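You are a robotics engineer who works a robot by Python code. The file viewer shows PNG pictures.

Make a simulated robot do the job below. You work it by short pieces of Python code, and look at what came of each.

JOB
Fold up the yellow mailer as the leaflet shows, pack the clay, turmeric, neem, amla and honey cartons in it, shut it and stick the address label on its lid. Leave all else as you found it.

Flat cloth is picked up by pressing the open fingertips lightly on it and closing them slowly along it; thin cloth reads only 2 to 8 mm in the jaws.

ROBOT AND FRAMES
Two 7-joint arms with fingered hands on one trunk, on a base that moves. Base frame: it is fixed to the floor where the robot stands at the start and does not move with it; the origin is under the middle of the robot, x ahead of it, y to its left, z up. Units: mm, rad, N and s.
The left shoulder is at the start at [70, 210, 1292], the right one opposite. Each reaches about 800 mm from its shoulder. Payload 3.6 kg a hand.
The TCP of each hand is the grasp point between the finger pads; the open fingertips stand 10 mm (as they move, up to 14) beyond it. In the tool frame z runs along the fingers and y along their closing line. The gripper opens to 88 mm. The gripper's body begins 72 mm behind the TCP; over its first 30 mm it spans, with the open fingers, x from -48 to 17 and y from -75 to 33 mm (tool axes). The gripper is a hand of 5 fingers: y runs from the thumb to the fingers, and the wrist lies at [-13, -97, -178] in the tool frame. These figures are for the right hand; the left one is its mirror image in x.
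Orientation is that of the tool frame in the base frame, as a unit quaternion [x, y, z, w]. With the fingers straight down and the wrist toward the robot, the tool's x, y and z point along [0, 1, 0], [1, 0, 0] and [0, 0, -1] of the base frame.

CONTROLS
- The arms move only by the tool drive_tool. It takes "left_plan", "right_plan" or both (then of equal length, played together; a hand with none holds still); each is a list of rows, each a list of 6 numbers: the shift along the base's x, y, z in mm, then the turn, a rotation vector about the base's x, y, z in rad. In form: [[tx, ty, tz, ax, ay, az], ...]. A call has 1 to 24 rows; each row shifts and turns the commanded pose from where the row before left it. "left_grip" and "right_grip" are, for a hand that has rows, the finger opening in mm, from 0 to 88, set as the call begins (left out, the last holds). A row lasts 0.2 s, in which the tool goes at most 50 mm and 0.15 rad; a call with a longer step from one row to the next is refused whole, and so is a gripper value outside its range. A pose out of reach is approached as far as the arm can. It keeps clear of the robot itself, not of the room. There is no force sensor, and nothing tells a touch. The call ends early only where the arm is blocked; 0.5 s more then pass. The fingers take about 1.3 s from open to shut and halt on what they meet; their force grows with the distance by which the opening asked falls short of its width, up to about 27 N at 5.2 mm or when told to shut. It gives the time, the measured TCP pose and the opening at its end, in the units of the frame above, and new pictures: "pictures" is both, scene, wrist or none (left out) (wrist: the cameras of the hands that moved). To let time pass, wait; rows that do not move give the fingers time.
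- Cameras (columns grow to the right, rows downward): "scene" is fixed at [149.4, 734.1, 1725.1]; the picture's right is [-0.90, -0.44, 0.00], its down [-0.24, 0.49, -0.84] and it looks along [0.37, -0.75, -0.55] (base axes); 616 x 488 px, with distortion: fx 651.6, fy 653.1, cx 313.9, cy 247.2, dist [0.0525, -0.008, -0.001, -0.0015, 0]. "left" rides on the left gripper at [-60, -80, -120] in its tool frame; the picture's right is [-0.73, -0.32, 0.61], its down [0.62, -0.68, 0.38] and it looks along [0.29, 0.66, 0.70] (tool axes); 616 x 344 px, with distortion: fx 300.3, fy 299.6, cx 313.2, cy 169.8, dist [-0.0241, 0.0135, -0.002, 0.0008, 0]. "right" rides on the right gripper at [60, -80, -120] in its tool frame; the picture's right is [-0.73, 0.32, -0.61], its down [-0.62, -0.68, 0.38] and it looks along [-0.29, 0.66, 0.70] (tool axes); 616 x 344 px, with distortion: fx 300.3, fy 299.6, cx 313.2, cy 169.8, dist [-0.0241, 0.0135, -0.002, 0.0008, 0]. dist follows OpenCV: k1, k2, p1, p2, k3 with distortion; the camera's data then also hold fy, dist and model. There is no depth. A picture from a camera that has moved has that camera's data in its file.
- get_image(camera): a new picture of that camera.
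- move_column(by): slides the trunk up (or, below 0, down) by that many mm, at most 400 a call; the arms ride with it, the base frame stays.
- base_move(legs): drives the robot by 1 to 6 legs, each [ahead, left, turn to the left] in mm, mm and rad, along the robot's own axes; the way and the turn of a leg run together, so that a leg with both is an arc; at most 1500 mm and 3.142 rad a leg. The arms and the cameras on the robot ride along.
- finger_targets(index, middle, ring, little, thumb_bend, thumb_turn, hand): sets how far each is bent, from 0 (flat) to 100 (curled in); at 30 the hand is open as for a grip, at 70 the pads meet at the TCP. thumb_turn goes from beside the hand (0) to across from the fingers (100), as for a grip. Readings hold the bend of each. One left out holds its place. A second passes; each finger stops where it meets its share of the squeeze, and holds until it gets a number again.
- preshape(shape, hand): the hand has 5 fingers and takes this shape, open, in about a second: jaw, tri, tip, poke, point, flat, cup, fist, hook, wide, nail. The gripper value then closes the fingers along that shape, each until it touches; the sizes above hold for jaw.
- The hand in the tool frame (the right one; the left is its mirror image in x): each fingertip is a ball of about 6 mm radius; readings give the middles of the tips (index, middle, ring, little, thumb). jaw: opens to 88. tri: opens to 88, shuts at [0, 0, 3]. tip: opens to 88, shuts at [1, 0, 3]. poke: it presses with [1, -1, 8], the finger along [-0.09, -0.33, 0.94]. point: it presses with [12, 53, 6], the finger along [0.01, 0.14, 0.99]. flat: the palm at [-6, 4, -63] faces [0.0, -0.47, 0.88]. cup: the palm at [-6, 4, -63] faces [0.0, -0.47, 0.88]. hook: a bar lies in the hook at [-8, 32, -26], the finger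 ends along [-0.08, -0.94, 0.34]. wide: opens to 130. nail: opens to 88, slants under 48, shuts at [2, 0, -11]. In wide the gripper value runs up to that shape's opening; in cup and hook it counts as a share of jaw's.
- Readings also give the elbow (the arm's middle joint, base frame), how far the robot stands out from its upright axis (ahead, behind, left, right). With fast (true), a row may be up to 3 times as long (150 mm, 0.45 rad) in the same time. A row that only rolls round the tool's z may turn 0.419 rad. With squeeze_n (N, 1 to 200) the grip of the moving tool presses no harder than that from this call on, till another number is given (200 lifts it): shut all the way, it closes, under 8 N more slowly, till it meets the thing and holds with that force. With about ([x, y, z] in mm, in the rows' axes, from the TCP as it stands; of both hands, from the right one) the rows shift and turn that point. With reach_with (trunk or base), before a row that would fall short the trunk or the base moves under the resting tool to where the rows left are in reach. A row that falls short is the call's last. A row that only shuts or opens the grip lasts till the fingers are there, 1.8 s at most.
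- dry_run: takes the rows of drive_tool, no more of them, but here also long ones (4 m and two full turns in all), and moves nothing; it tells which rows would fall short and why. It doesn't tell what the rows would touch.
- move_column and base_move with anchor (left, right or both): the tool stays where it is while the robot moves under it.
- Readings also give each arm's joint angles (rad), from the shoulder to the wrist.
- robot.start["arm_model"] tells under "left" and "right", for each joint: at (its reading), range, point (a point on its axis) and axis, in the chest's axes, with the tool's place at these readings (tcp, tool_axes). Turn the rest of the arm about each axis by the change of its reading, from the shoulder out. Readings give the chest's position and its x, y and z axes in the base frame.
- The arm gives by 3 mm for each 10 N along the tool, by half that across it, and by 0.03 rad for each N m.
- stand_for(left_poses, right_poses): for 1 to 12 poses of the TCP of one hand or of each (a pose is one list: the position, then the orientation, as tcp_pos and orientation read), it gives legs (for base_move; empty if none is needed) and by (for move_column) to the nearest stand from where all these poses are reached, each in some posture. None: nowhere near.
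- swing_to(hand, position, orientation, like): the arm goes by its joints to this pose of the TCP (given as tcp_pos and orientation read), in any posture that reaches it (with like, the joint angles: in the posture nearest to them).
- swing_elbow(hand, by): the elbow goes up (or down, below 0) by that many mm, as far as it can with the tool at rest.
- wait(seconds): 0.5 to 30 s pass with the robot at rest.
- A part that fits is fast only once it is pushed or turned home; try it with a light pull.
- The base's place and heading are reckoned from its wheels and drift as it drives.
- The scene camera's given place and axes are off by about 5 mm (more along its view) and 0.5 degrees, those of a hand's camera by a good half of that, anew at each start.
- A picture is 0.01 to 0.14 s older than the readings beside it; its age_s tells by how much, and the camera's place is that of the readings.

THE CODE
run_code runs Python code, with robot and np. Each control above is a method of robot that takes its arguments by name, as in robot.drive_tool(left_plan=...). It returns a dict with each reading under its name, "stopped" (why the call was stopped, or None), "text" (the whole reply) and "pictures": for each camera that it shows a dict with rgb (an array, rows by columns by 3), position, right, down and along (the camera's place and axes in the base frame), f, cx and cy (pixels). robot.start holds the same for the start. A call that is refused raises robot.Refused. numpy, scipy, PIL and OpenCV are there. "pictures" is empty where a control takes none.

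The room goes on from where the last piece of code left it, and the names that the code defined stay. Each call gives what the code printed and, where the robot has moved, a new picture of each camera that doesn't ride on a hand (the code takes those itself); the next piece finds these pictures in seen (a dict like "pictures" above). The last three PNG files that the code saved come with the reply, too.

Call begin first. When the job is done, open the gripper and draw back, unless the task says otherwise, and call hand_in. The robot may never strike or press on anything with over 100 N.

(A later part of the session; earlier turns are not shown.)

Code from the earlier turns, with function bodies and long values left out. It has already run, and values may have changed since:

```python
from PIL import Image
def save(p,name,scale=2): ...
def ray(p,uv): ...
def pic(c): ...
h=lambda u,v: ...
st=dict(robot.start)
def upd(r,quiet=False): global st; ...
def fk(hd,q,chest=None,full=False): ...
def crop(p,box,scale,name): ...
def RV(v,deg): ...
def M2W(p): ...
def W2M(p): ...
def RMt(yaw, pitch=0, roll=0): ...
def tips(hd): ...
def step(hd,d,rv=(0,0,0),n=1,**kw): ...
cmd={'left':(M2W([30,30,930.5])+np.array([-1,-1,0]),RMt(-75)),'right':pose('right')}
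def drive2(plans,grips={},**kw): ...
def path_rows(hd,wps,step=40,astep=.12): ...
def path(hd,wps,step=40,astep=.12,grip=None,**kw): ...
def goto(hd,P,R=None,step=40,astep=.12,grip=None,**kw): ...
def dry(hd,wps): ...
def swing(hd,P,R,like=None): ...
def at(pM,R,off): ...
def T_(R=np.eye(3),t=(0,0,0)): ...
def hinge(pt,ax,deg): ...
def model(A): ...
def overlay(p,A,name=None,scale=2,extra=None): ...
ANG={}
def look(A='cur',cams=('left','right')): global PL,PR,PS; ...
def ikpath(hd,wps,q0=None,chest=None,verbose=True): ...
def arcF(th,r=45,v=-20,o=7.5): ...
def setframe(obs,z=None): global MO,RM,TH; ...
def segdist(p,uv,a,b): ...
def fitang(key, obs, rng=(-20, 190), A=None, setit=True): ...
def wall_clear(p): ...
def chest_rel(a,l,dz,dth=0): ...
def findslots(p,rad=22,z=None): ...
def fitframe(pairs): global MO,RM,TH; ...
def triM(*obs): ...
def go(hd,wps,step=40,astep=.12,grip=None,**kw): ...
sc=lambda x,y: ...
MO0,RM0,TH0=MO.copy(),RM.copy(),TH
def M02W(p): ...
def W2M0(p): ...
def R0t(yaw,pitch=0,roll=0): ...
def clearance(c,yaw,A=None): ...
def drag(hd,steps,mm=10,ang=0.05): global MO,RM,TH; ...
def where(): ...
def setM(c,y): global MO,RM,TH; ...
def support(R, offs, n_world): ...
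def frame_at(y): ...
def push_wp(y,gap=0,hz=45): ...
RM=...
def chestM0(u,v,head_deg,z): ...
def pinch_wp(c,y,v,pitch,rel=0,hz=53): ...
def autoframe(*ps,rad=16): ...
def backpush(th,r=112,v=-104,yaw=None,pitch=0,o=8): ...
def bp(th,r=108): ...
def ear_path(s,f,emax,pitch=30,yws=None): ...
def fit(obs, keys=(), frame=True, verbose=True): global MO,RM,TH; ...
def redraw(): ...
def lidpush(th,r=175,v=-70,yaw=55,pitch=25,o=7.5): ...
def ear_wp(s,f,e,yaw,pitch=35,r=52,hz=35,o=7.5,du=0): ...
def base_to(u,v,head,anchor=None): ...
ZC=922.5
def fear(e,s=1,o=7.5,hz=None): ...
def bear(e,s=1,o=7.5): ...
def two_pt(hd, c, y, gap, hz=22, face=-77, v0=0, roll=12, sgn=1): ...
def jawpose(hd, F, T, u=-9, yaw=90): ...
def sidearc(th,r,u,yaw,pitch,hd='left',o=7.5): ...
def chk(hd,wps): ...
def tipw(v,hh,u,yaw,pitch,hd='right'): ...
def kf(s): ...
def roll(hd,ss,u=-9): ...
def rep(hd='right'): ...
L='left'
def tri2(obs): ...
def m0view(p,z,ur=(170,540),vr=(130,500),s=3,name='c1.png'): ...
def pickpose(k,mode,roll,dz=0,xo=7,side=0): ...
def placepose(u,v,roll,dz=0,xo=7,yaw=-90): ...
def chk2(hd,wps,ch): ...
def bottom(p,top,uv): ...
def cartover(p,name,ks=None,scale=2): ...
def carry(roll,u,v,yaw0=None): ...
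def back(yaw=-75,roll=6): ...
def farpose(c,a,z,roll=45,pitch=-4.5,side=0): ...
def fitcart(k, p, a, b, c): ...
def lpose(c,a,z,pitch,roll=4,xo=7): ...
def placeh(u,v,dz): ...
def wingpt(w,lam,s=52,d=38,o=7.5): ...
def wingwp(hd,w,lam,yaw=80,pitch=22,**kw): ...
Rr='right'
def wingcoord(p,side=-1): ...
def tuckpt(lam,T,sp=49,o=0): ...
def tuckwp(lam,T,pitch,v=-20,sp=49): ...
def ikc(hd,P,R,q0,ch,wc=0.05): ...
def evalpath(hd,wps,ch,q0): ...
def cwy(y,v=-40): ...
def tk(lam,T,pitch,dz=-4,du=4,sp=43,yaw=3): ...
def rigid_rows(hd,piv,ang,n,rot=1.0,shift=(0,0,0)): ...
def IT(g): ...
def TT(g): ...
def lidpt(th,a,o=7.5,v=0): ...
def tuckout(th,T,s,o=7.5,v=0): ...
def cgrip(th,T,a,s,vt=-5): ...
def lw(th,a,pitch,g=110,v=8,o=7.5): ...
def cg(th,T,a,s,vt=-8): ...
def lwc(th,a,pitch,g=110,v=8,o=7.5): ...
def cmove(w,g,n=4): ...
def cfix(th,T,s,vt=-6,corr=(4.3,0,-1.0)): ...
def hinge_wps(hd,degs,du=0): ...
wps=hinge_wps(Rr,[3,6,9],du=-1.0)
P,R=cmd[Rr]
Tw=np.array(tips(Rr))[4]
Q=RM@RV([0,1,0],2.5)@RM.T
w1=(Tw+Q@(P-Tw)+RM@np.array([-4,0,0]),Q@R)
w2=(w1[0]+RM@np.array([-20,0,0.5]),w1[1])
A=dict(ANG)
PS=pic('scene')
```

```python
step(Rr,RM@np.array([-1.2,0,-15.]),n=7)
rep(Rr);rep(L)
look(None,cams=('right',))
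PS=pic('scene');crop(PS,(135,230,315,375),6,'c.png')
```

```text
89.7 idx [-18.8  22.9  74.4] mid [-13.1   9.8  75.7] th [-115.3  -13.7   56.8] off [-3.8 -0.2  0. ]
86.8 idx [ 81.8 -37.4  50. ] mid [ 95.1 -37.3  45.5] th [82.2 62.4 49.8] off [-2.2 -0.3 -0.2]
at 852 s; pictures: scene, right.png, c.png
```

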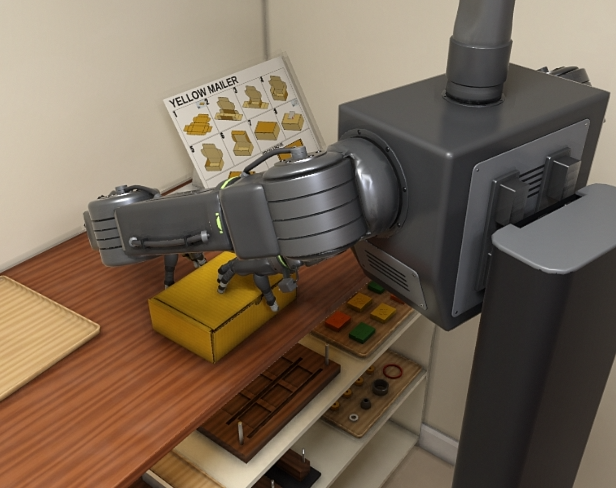

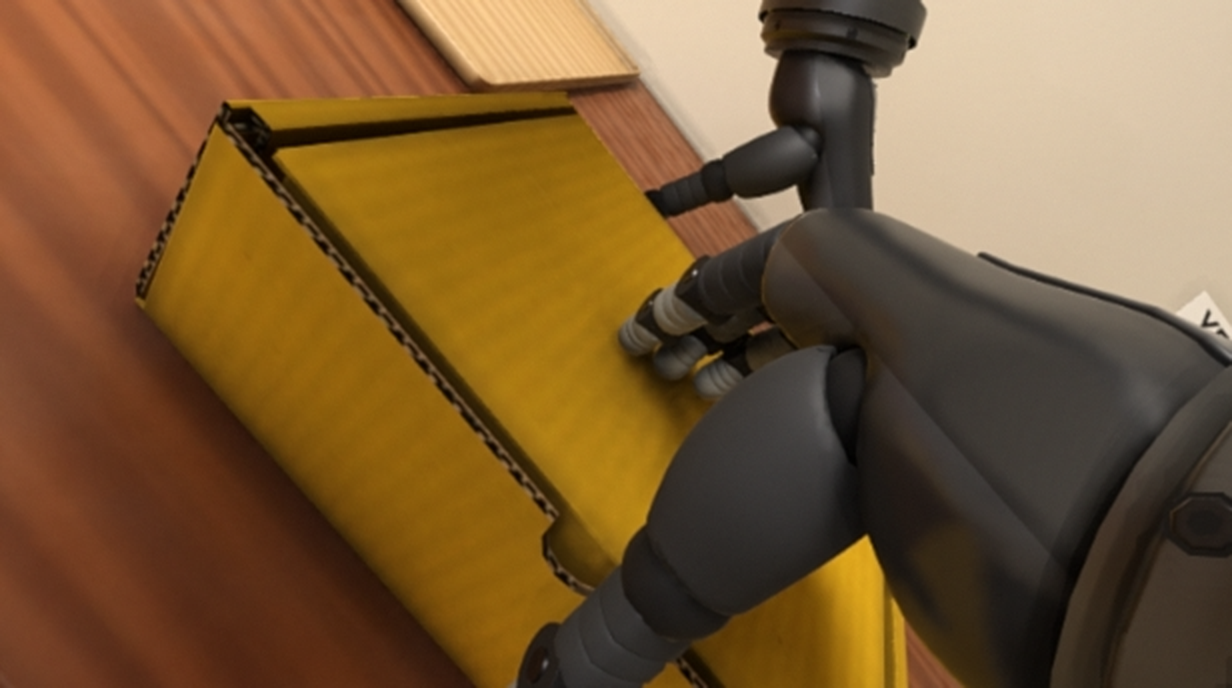

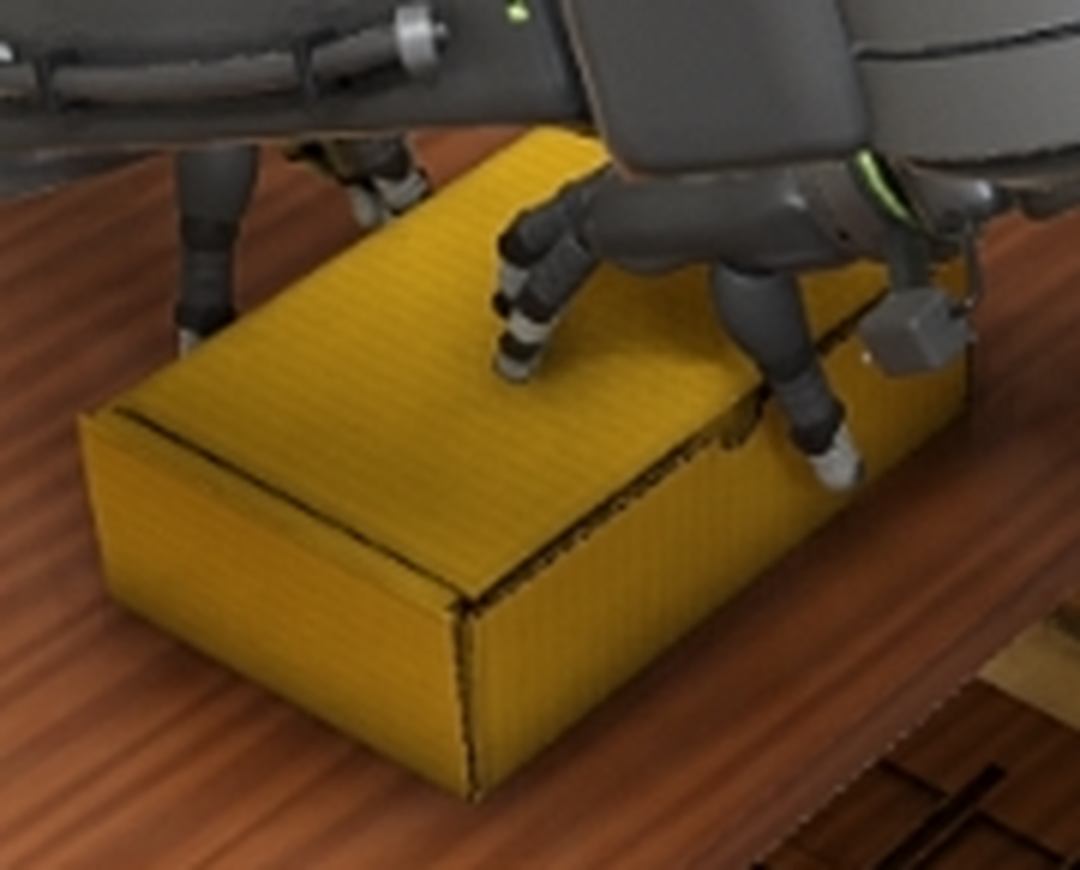

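```python
step(Rr,[0,0,-2.],n=2);rep(Rr)
upd(robot.wait(seconds=3));rep(Rr)
P_in=pic('right')
step(Rr,[0,0,10.],n=8);rep(Rr)
upd(robot.wait(seconds=2))
look(None,cams=('right','left'))
PS=pic('scene');crop(PS,(135,230,315,375),6,'c.png')
```

```text
right off cmd by (M) [-4.2  0.7  2.4] 0.007
89.7 idx [-19.1  23.9  74.8] mid [-14.7  10.9  76.7] th [-115.7  -12.8   57.2] off [-4.2  0.7  2.4]
89.9 idx [-19.2  23.4  74.4] mid [-14.7  10.5  76.3] th [-115.7  -13.2   56.8] off [-4.2  0.3  2. ]
88.9 idx [-18.5  23.7  81.8] mid [-13.4  11.9  83.4] th [-114.7  -12.6   65. ] off [-3.2  0.9  0.3]
at 860 s; pictures: scene, left.png, right.png, c.png
```

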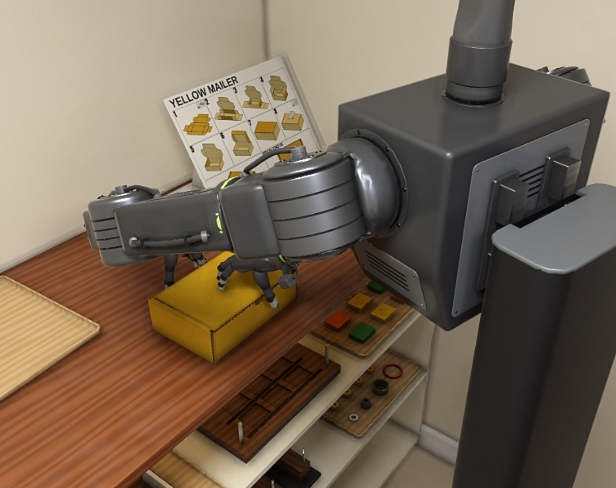

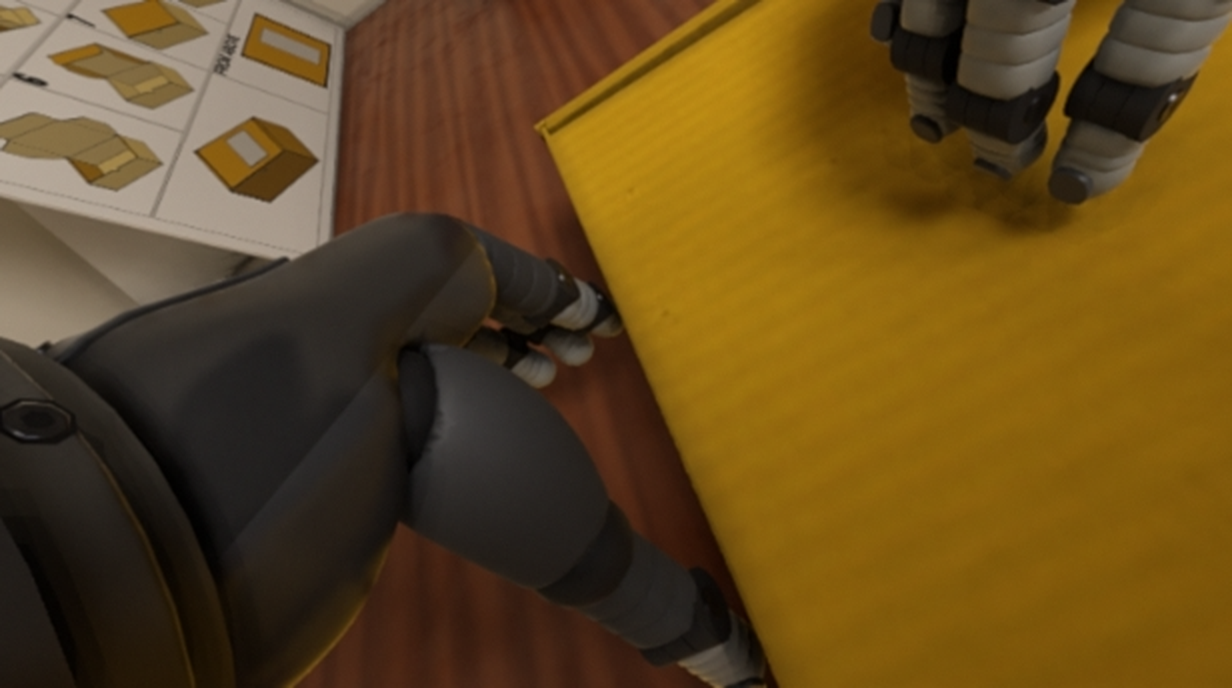

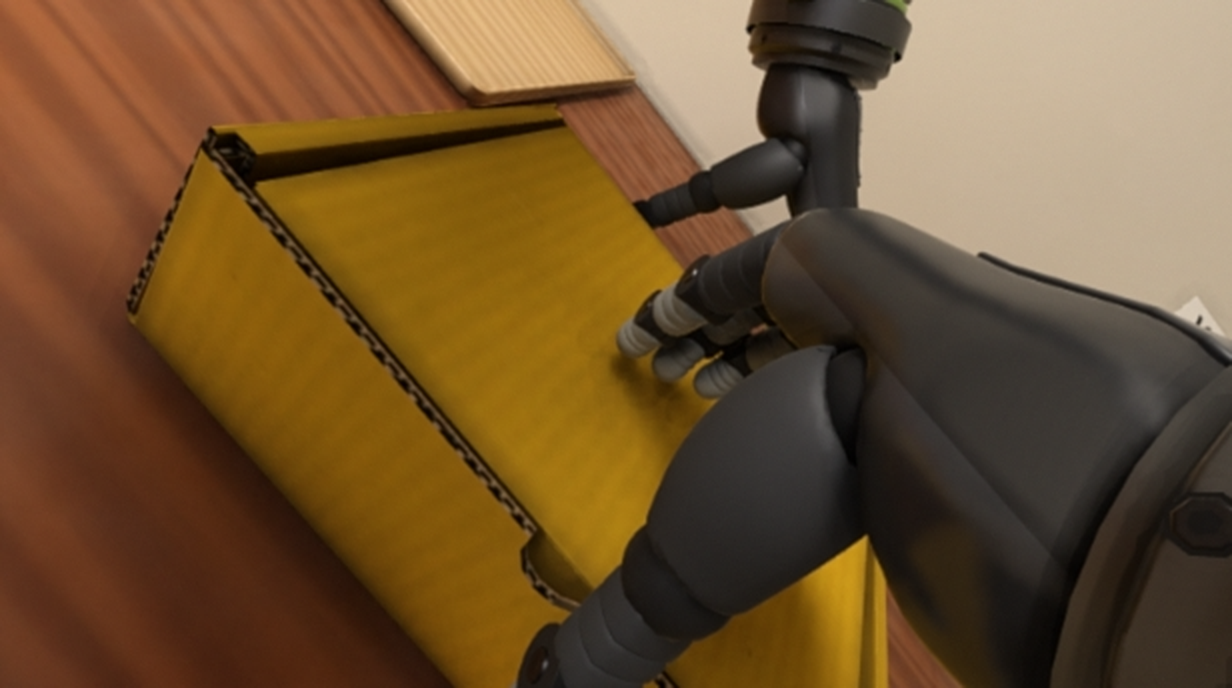

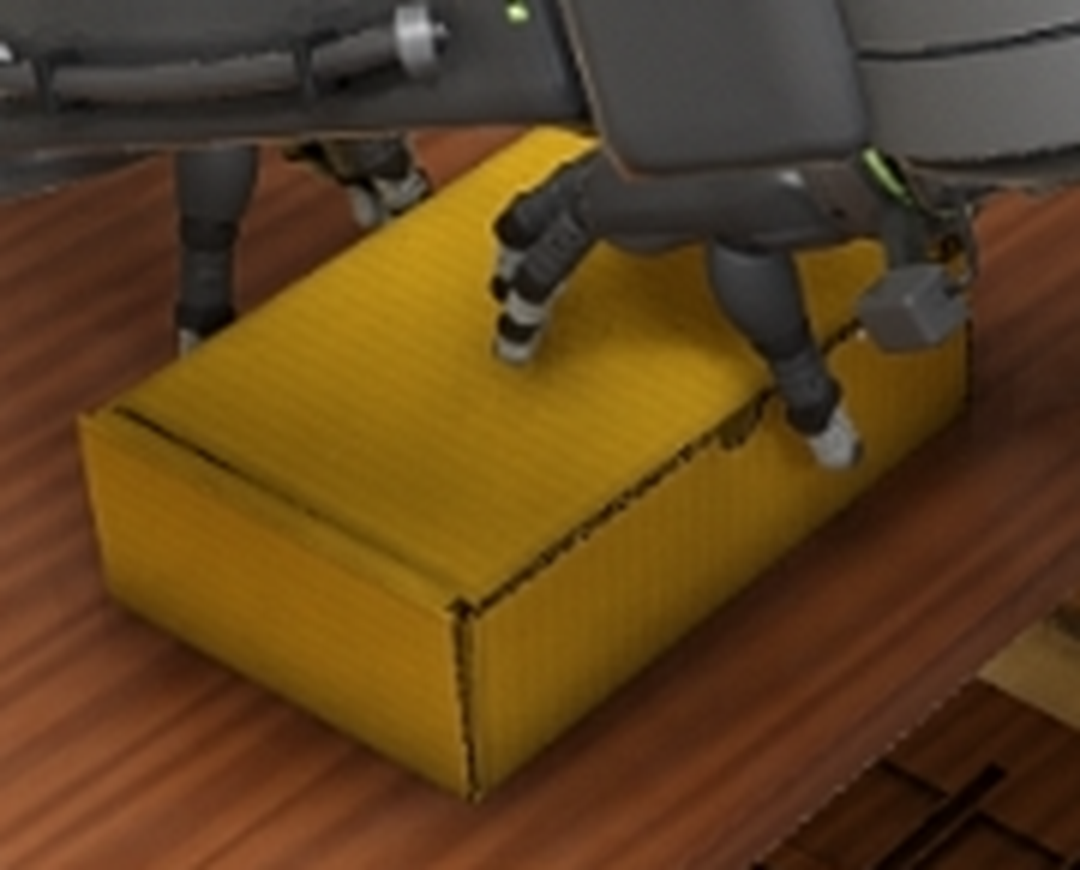

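```python
step(Rr,[0,0,70.],n=4)
step(L,RM@np.array([20,0,0.]),n=2)
go(L,[(M2W([125,40,ZC+150]),RMt(-90,5)),(M2W([60,230,ZC+190]),RMt(-85,12))],step=30,astep=.1)
upd(robot.preshape(shape='jaw',hand=Rr))
wr=[(M02W([-20,-150,ZC+200]),R0t(25,15)),(M02W([-20,-400,ZC+200]),R0t(15,15))]
chk(Rr,wr);dry(Rr,wr)
ANG.update(L=92,B=90,T=88)
look()
```

```text
right off cmd by (M) [-4.4  0.3  0.4] 0.006
every row is in reach
[ 1.38  0.97 -1.77  2.03  0.76 -0.49  0.7 ] 0.0 0.0 elb [-370. -458. 1352.] wr [-164. -268. 1269.] wall 229 419
[ 1.04  1.17 -1.24  1.48  1.88 -0.56 -0.63] 0.0 0.0 elb [-440. -475. 1329.] wr [-154. -496. 1269.] wall 212 192
every row is in reach
at 867 s; pictures: scene, left.png, right.png
```

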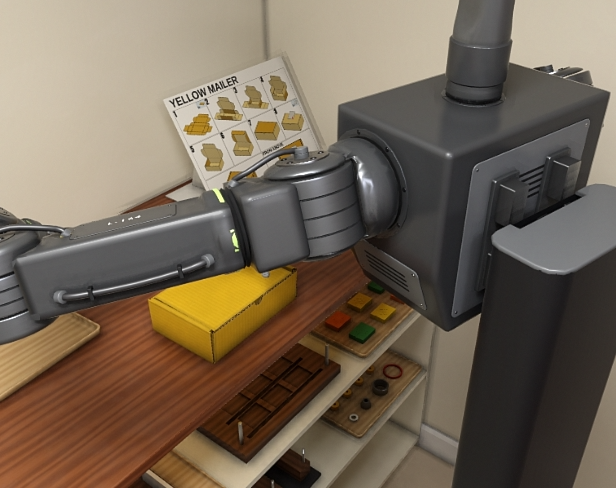

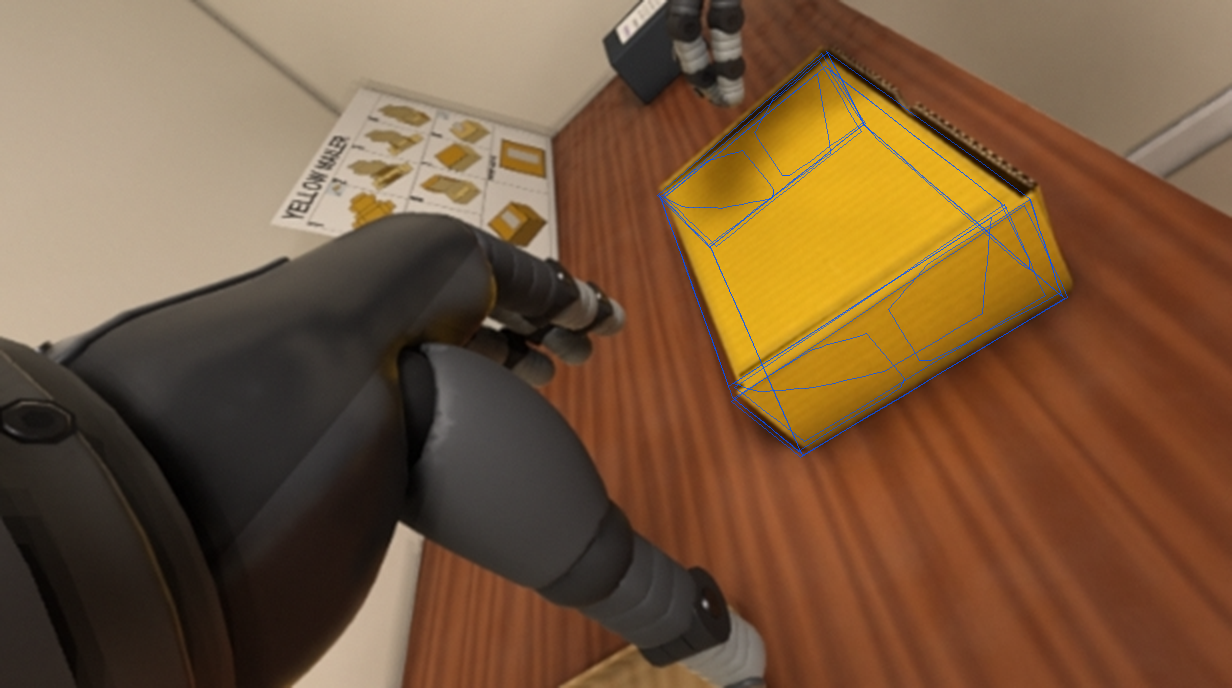

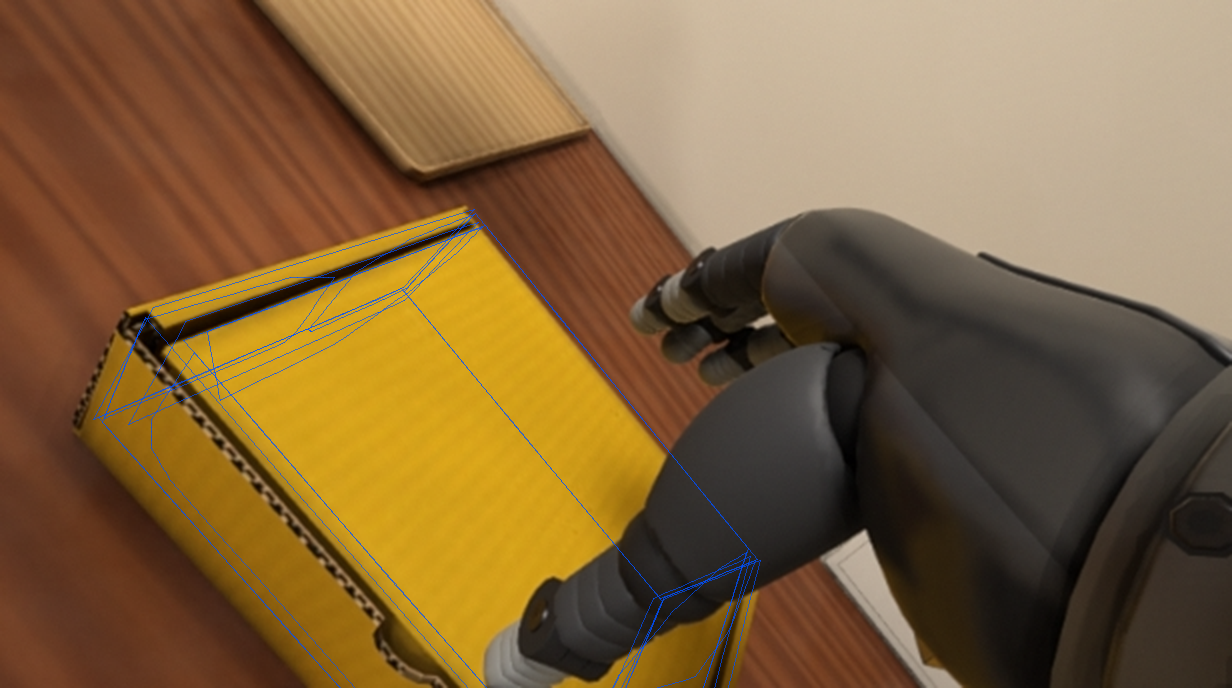

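```python
wr=[(M02W([-20,-150,ZC+200]),R0t(25,15)),(M02W([-60,-380,ZC+190]),R0t(0,12)),(M02W([-80,-520,ZC+170]),R0t(-15,10))]
chk(Rr,wr)
go(Rr,wr[:2],step=35,astep=.1,grip=88)
PD1=pic('right');save(PD1,'d1.png')
print(st['right_joint angles'],wall_clear(st['right_elbow']))
chk(Rr,wr[2:]);dry(Rr,wr[2:])
```

```text
[ 1.38  0.97 -1.77  2.03  0.76 -0.49  0.7 ] 0.0 0.0 elb [-370. -458. 1352.] wr [-164. -268. 1269.] wall 229 419
[ 1.44  1.31 -1.82  1.8   1.09 -0.38  0.44] 0.0 0.0 elb [-468. -486. 1373.] wr [-199. -444. 1266.] wall 202 243
[ 1.37  1.29 -1.78  1.4   1.52 -0.34  0.08] 0.0 0.0 elb [-463. -485. 1366.] wr [-203. -552. 1251.] wall 203 136
every row is in reach
[1.421, 1.328, -1.789, 1.847, 1.038, -0.408, 0.485] 197.59600000000006
[ 1.36  1.3  -1.75  1.43  1.49 -0.36  0.1 ] 0.0 0.0 elb [-466. -487. 1361.] wr [-203. -552. 1251.] wall 200 136
every row is in reach
at 873 s; pictures: scene, d1.png
```

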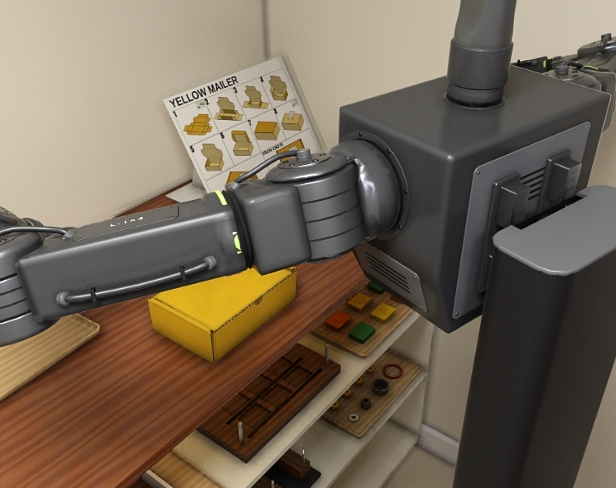

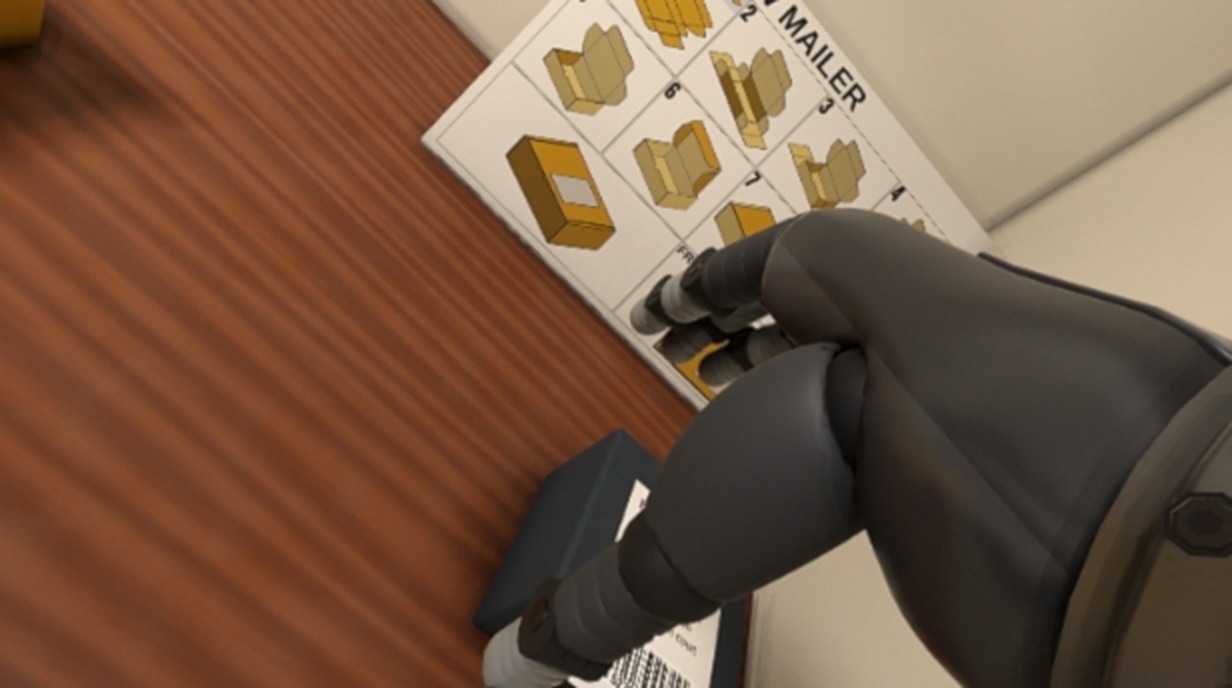

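```python
wr=[(M02W([-80,-530,ZC+170]),R0t(-28,10))]
chk(Rr,wr);go(Rr,wr,step=30,astep=.1)
PD2=pic('right');save(PD2,'d2.png');print(wall_clear(st['right_elbow']),[round(wall_clear(t)) for t in tips(Rr)])
wr=[(M02W([-130,-540,ZC+110]),R0t(-30,22))]
chk(Rr,wr);dry(Rr,wr)
```

```text
[ 1.37  1.29 -1.76  1.48  0.97 -0.46  0.76] 0.0 0.0 elb [-463. -487. 1361.] wr [-196. -533. 1251.] wall 200 154
every row is in reach
199.67 [102, 89, 77, 67, 137]
[ 0.56  1.34 -1.13  1.51 -0.16 -0.29  1.72] 0.0 0.0 elb [-512. -480. 1320.] wr [-271. -531. 1161.] wall 207 156
every row is in reach
at 878 s; pictures: scene, d2.png
```

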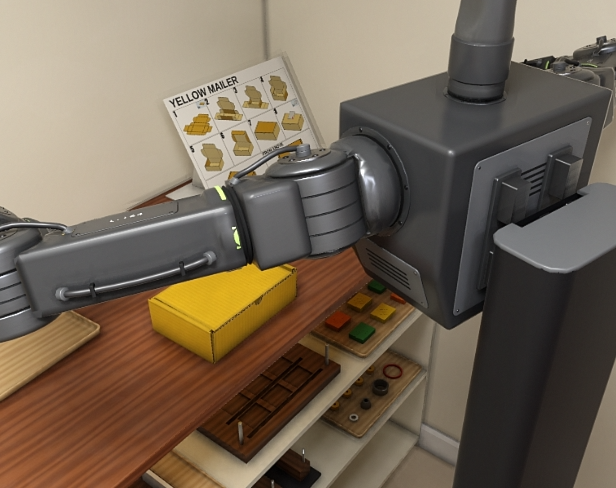

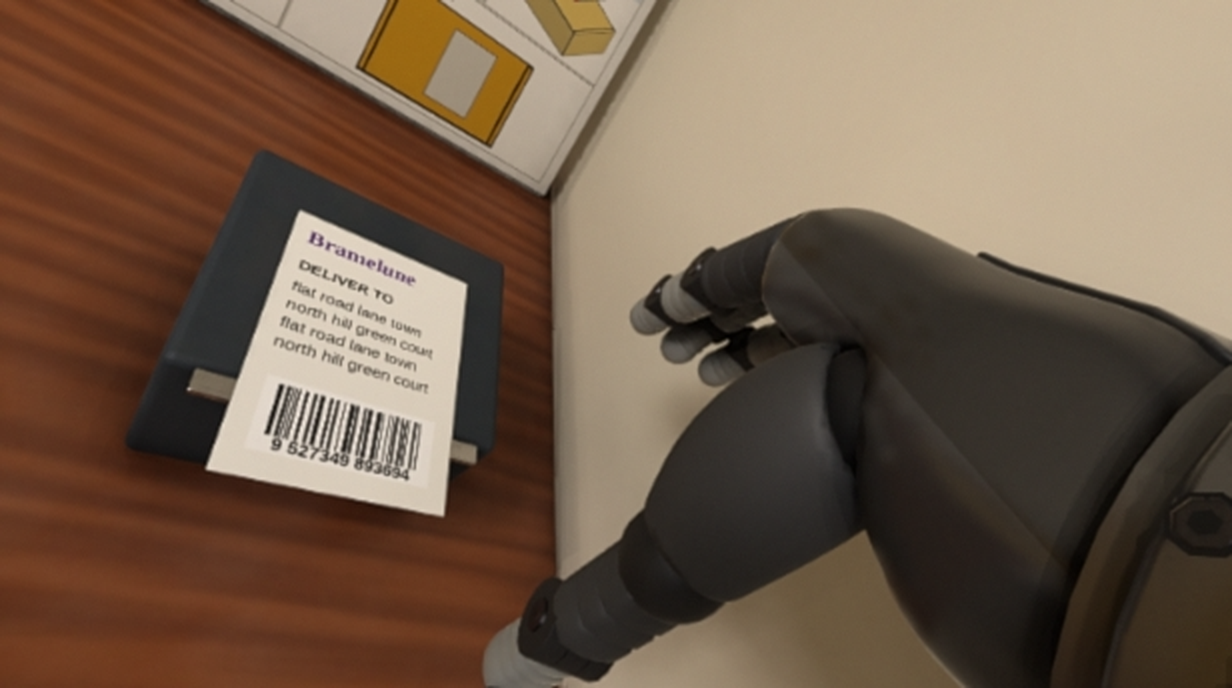

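```python
wr=[(M02W([-140,-535,ZC+120]),R0t(-30,20))]
go(Rr,wr,step=25,astep=.1)
PD3=pic('right');save(PD3,'d3.png');print(wall_clear(st['right_elbow']),[round(wall_clear(t)) for t in tips(Rr)],st['right_joint angles'])
crop(PD2,(80,80,270,280),5,'c.png')
```

```text
every row is in reach
200.59600000000006 [91, 78, 66, 58, 127] [0.822, 1.421, -1.44, 1.599, -0.117, -0.325, 1.756]
at 881 s; pictures: scene, d3.png, c.png
```

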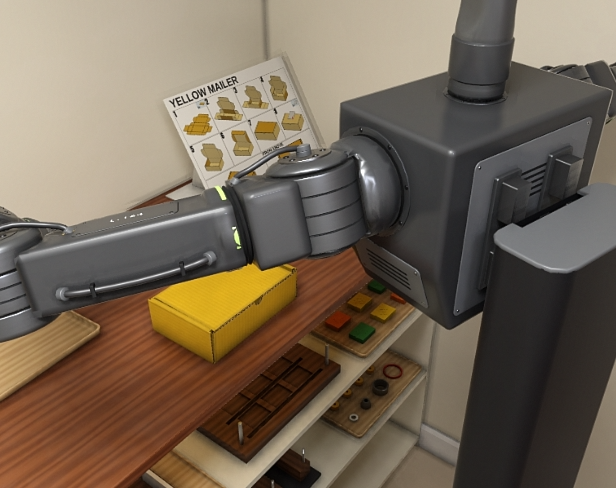

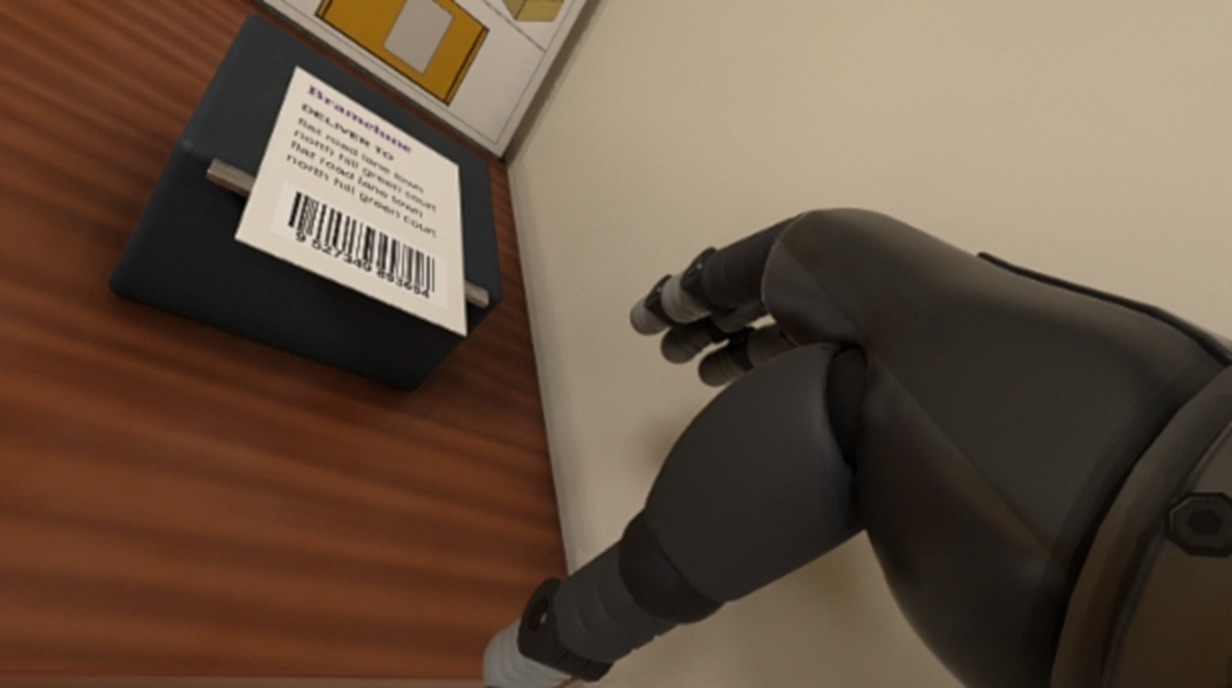

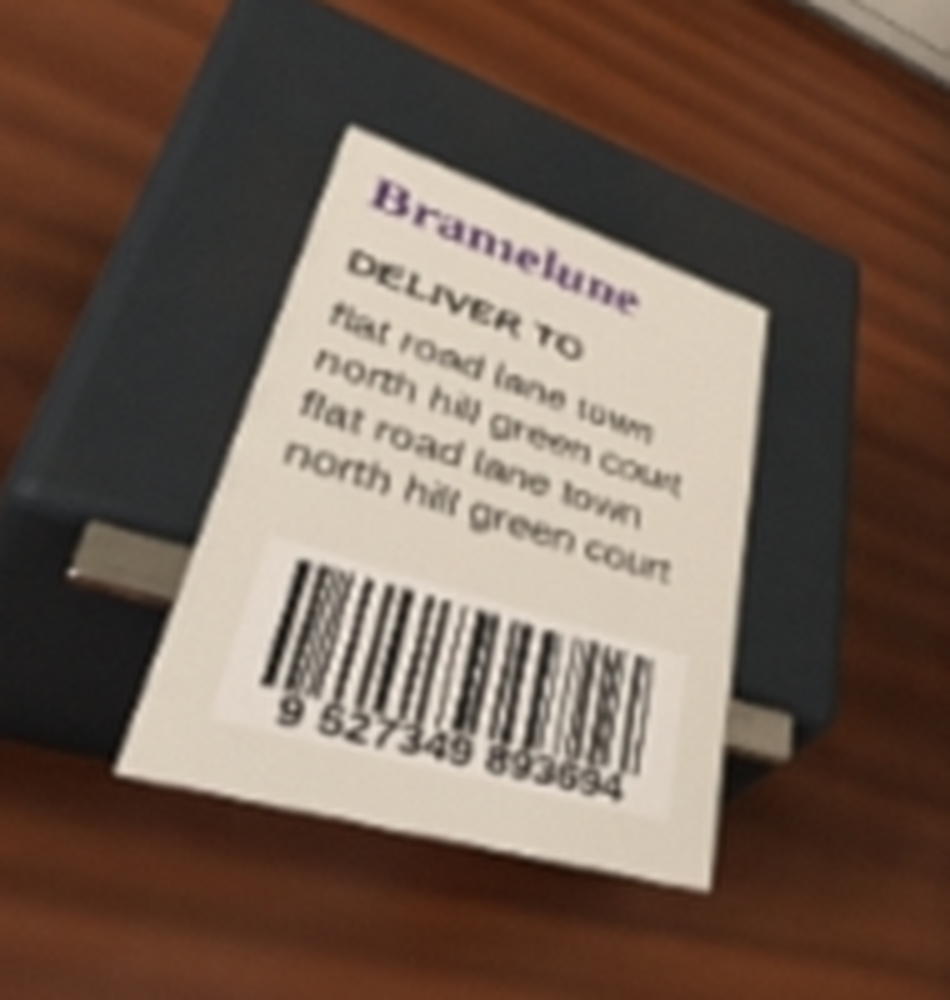

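```python
pts={'FL':[(PD2,(205.5,469.5)),(PD3,(234.5,238))],'FR':[(PD2,(444.5,516.5)),(PD3,(466.5,336))],'BL':[(PD2,(300,209.5)),(PD3,(297,66)),(PD1,(637,479))],'BR':[(PD2,(467.5,284.5)),(PD3,(458,165))],
'lipL':[(PD2,(187,391)),(PD3,(207,175))],'lipR':[(PD2,(476,464)),(PD3,(487,305))],'lipLb':[(PD2,(195,369)),(PD3,(214,158))],
'botFL':[(PD2,(127,446)),(PD3,(110,291))],'topBL':[(PD2,(261,150)),(PD3,(252,15)),(PD1,(622,428))]}
LB={}
for k,o in pts.items():
    X,e=tri2(o);LB[k]=X;print(k,W2M0(X).round(1),round(float(e),1))
print(np.linalg.norm(LB['FL']-LB['FR']),np.linalg.norm(LB['BL']-LB['BR']),np.linalg.norm(LB['FL']-LB['BL']),np.linalg.norm(LB['FR']-LB['BR']))
d=RM0.T@(LB['BL']+LB['BR']-LB['FL']-LB['FR']);print('yaw',np.degrees(np.arctan2(d[1],d[0])),'slope',np.degrees(np.arctan2(d[2],np.hypot(*d[:2]))))
```

```text
FL [ -61.5 -456.2  999.6] 0.1
FR [ -68.7 -531.6  999.5] 0.2
BL [  49.8 -467.1 1000.6] 0.7
BR [  43.  -541.7 1000.7] 0.4
lipL [ -36.4 -447.   997.4] 0.1
lipR [ -45.4 -545.8  997.6] 0.4
lipLb [ -29.2 -447.5  999. ] 0.0
botFL [ -25.6 -439.6  925.6] 0.1
topBL [  76.8 -449.7  998. ] 0.8
75.76918850909333 74.90986200848582 111.90429679587677 112.14168298425963
yaw -5.3806278283048385 slope 0.5621559144847061
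at 881 s; pictures: none, as the robot has not moved
```

```python
wr=[(M02W([-60,-510,ZC+170]),R0t(-25,22)),(M02W([60,-520,ZC+175]),R0t(-25,28))]
chk(Rr,wr);go(Rr,wr,step=30,astep=.1)
PD4=pic('right');save(PD4,'d4.png');print([round(wall_clear(t)) for t in tips(Rr)])
```

```text
[ 1.15  1.29 -1.6   1.55  0.28 -0.34  1.35] 0.0 0.0 elb [-471. -485. 1348.] wr [-208. -508. 1221.] wall 202 180
[ 1.19  0.92 -1.56  1.09  0.25 -0.25  1.35] 0.0 0.0 elb [-367. -451. 1316.] wr [-100. -503. 1209.] wall 236 185
every row is in reach
right off cmd by (M) [-3.9  0.2 -0.7] 0.006
[129, 115, 103, 94, 154]
at 883 s; pictures: scene, d4.png
```

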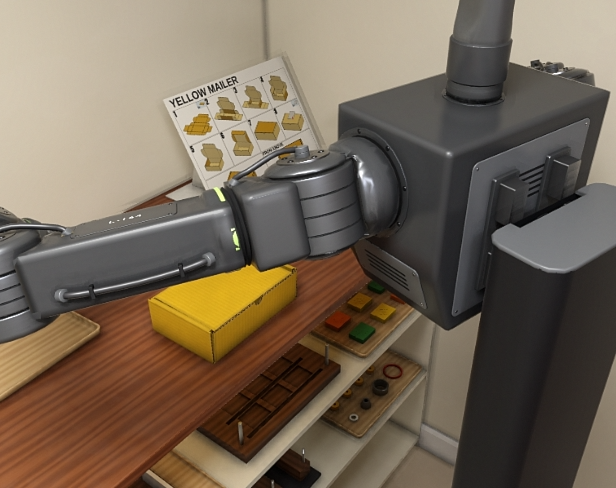

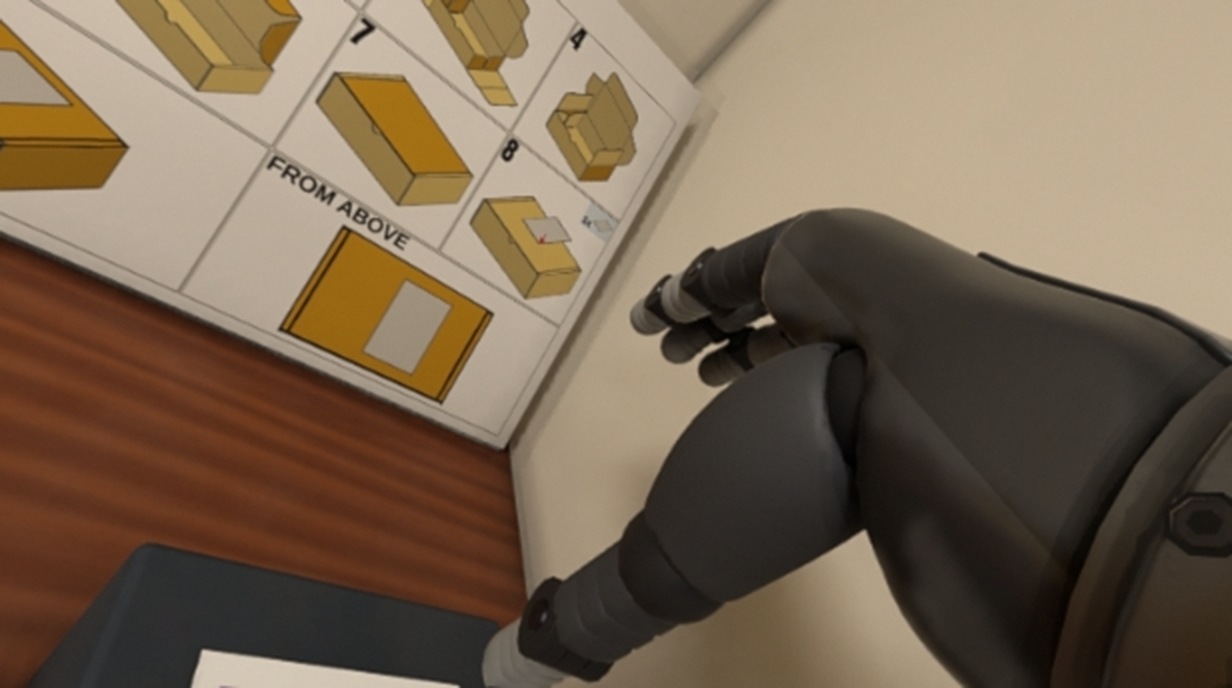

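```python
import cv2
def und(p,uv):
    c,d=ray(p,h(*uv));Rm=np.array([p['right'],p['down'],p['along']]);x=Rm@d;return x[:2]/x[2]
box=[(344.5,226),(494,315),(442,403),(279,329.5)]
lab=[(407.5,279),(452,306),(411,373),(363.5,351)]
Hm=cv2.getPerspectiveTransform(np.float32([und(PD4,b) for b in box]),np.float32([[119.5,78.5],[-119.5,78.5],[-119.5,-78.5],[119.5,-78.5]]))
q=cv2.perspectiveTransform(np.float32([[und(PD4,b) for b in lab]]),Hm)[0];print(q.round(1),q.mean(0))
Hi=cv2.getPerspectiveTransform(np.float32([h(*b) for b in box]),np.float32([[700,760],[1178,760],[1178,1074],[700,1074]]))
Image.fromarray(cv2.warpPerspective(PD4['rgb'],Hi,(1400,1200),flags=cv2.INTER_CUBIC)).save('c.png')
```

```text
[[ 18.   59.7]
 [-55.8  58. ]
 [-54.8 -57.2]
 [ 17.9 -57.5]] [-18.698   0.77 ]
at 883 s; pictures: c.png
```

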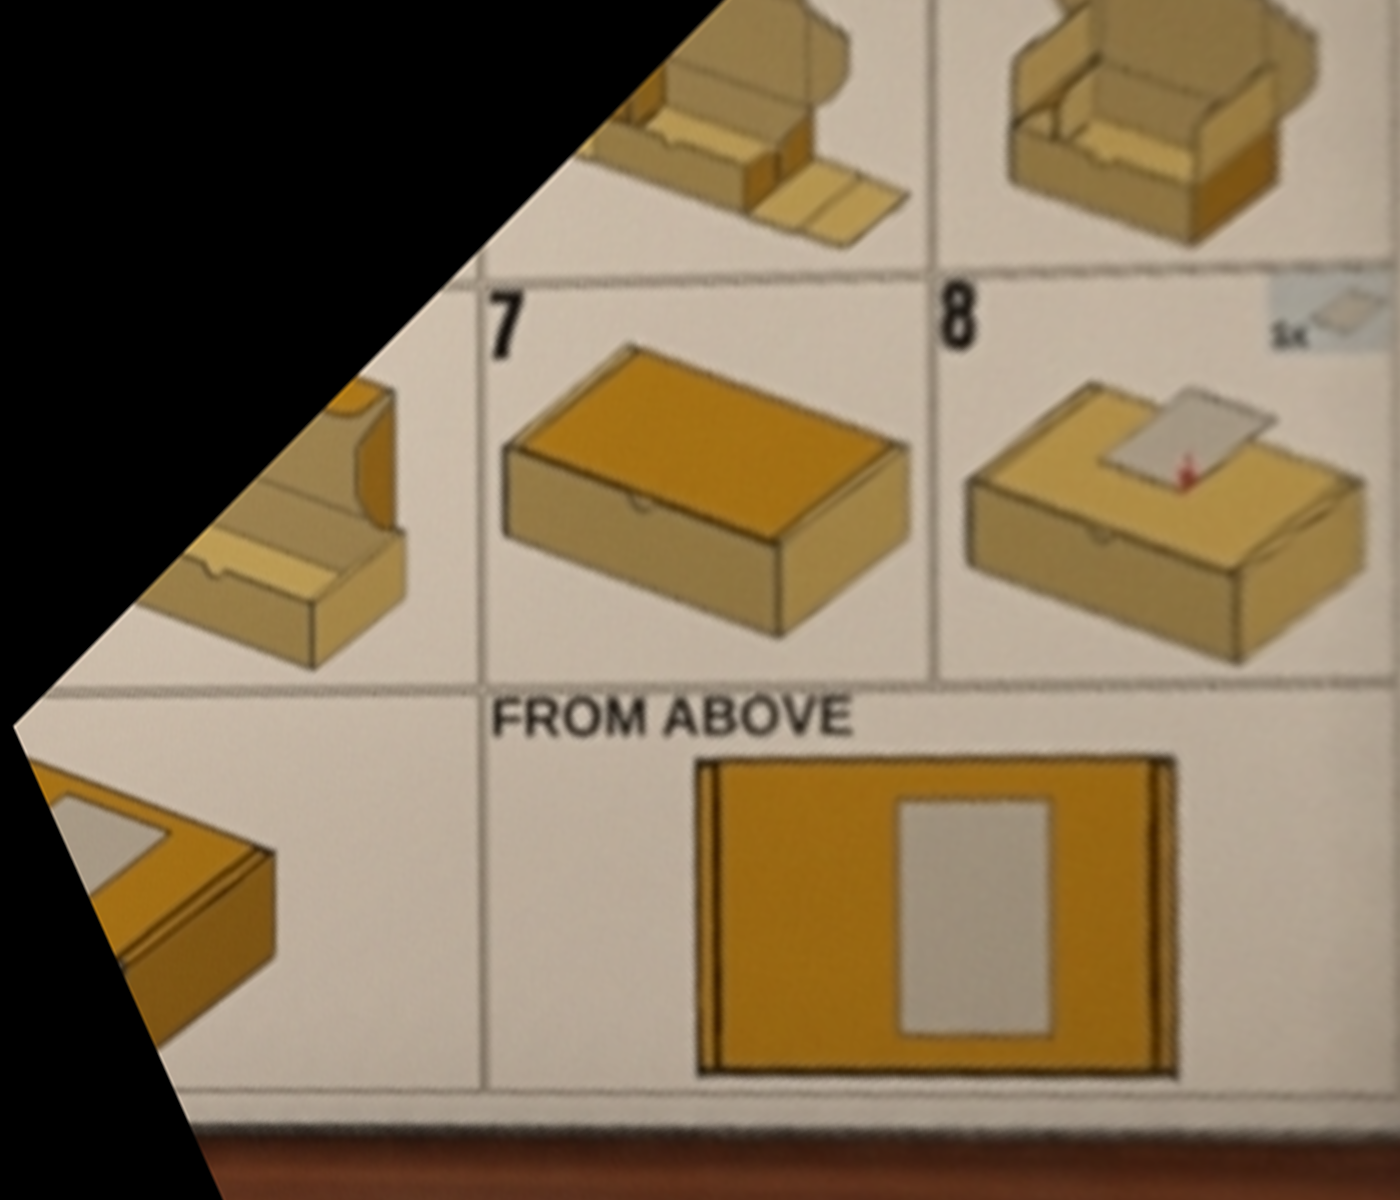

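```python
go(Rr,[(M02W([-60,-470,ZC+190]),R0t(-15,25)),(M02W([-110,-400,ZC+190]),R0t(-5,30))],step=30,astep=.1)
print(st['right_joint angles'])
PP=np.array([-52.,-495.1,999.5])
def lp(du,dz,pitch):return at(M02W(PP+[du,-du*0.094,dz]),R0t(-5.4,pitch),[0,0,3])
pk=[lp(-60,10,75),lp(0,0,82),lp(-30,60,70)]
pl_=[at([-43,-19,ZC+150],RMt(0,62),[0,0,3]),at([-43,-19,ZC+100],RMt(0,62),[0,0,3])]
for (u,v,hd_,z) in[(-454,116,-20.4,1150),(-454,116,-20.4,1250),(-480,60,-20,1200),(-500,100,-15,1250)]:
    ch=chestM0(u,v,hd_,z)
    for q0 in ([0.5,0.9,-0.8,1.3,-0.8,-0.9,1.6],[0.5,0.5,-0.3,1.3,1.5,0.5,-1.0]):
        Q,e,m=evalpath(Rr,pk+pl_,ch,q0);print((u,v,hd_,z),round(e,1),round(m,2));print(Q.round(2),[W2M0(fk(Rr,q,ch,True)[2][3]).round().tolist() for q in Q[[1,-1]]])
```

```text
every row is in reach
[0.695, 1.539, -1.262, 1.976, -0.654, -0.239, 2.054]
(-454, 116, -20.4, 1150) 458.5 0.16
[[ 1.32  0.13  0.2   0.19 -0.76  0.24  0.63]
 [ 1.31  0.11  0.27  0.19 -0.7   0.26  0.51]
 [ 1.38  0.14  0.09  0.19 -0.77  0.18  0.73]
 [ 0.28 -0.02 -0.88  2.3  -0.74 -1.01  0.59]
 [ 0.2   0.07 -0.91  2.23 -0.87 -0.9   0.77]] [[-196.0, -247.0, 1101.0], [-389.0, -129.0, 853.0]]
(-454, 116, -20.4, 1150) 458.5 0.16
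[[ 1.36  0.23 -1.    0.19  0.87  0.25  0.17]
 [ 1.35  0.21 -0.92  0.19  0.9   0.27  0.08]
 [ 1.42  0.22 -0.97  0.19  0.84  0.19  0.17]
 [ 0.42  0.08 -0.97  2.3   2.4   1.14 -2.4 ]
 [ 0.3   0.14 -0.99  2.23  2.26  1.   -2.27]] [[-196.0, -247.0, 1101.0], [-370.0, -157.0, 862.0]]
(-454, 116, -20.4, 1250) 486.5 0.16
[[ 1.22  0.13  0.16  0.19 -0.62  0.26  0.52]
 [ 1.22  0.11  0.22  0.19 -0.57  0.28  0.43]
 [ 1.28  0.14  0.08  0.19 -0.64  0.21  0.6 ]
 [ 0.12  0.12 -0.92  2.14 -1.04 -0.79  0.96]
 [ 0.1   0.18 -0.96  2.02 -1.22 -0.76  1.22]] [[-200.0, -244.0, 1175.0], [-429.0, -149.0, 948.0]]
(-454, 116, -20.4, 1250) 486.5 0.16
[[ 1.27  0.23 -1.03  0.19  0.95  0.28  0.11]
 [ 1.26  0.21 -0.97  0.19  0.97  0.3   0.04]
 [ 1.33  0.22 -1.    0.19  0.91  0.22  0.11]
 [ 0.24  0.2  -1.02  2.14  2.11  0.92 -2.08]
 [ 0.13  0.2  -0.98  2.02  1.92  0.79 -1.9 ]] [[-200.0, -244.0, 1175.0], [-424.0, -156.0, 950.0]]
(-480, 60, -20, 1200) 464.7 0.16
[[ 1.27  0.07  0.28  0.19 -0.77  0.25  0.53]
 [ 1.27  0.06  0.34  0.19 -0.71  0.27  0.43]
 [ 1.33  0.08  0.2   0.19 -0.78  0.19  0.61]
 [ 0.28 -0.07 -1.01  2.05 -0.99 -0.96  0.85]
 [ 0.24 -0.   -1.04  1.96 -1.12 -0.9   1.05]] [[-215.0, -287.0, 1138.0], [-397.0, -165.0, 906.0]]
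(-480, 60, -20, 1200) 464.7 0.16
[[ 1.31  0.18 -1.    0.19  0.97  0.27  0.06]
 [ 1.31  0.16 -0.94  0.19  0.99  0.29 -0.01]
 [ 1.37  0.17 -0.98  0.19  0.95  0.2   0.04]
 [ 0.36 -0.02 -1.06  2.05  2.17  1.03 -2.23]
 [ 0.26  0.01 -1.06  1.96  2.03  0.92 -2.08]] [[-215.0, -287.0, 1138.0], [-393.0, -169.0, 908.0]]
(-500, 100, -15, 1250) 500.4 0.16
[[ 1.22  0.2   0.22  0.19 -0.64  0.25  0.5 ]
 [ 1.23  0.18  0.28  0.19 -0.59  0.27  0.41]
 [ 1.28  0.2   0.14  0.19 -0.65  0.2   0.57]
 [ 0.18  0.08 -0.84  2.03 -1.05 -0.8   0.99]
 [ 0.18  0.14 -0.91  1.92 -1.21 -0.8   1.25]] [[-222.0, -254.0, 1176.0], [-423.0, -158.0, 952.0]]
(-500, 100, -15, 1250) 500.4 0.16
[[ 1.26  0.29 -0.88  0.19  0.85  0.27  0.09]
 [ 1.25  0.27 -0.82  0.19  0.87  0.28  0.03]
 [ 1.32  0.28 -0.86  0.19  0.82  0.21  0.09]
 [ 0.29  0.16 -0.94  2.03  2.11  0.92 -2.05]
 [ 0.19  0.15 -0.92  1.92  1.93  0.81 -1.88]] [[-222.0, -254.0, 1176.0], [-421.0, -161.0, 953.0]]
at 886 s; pictures: scene
```

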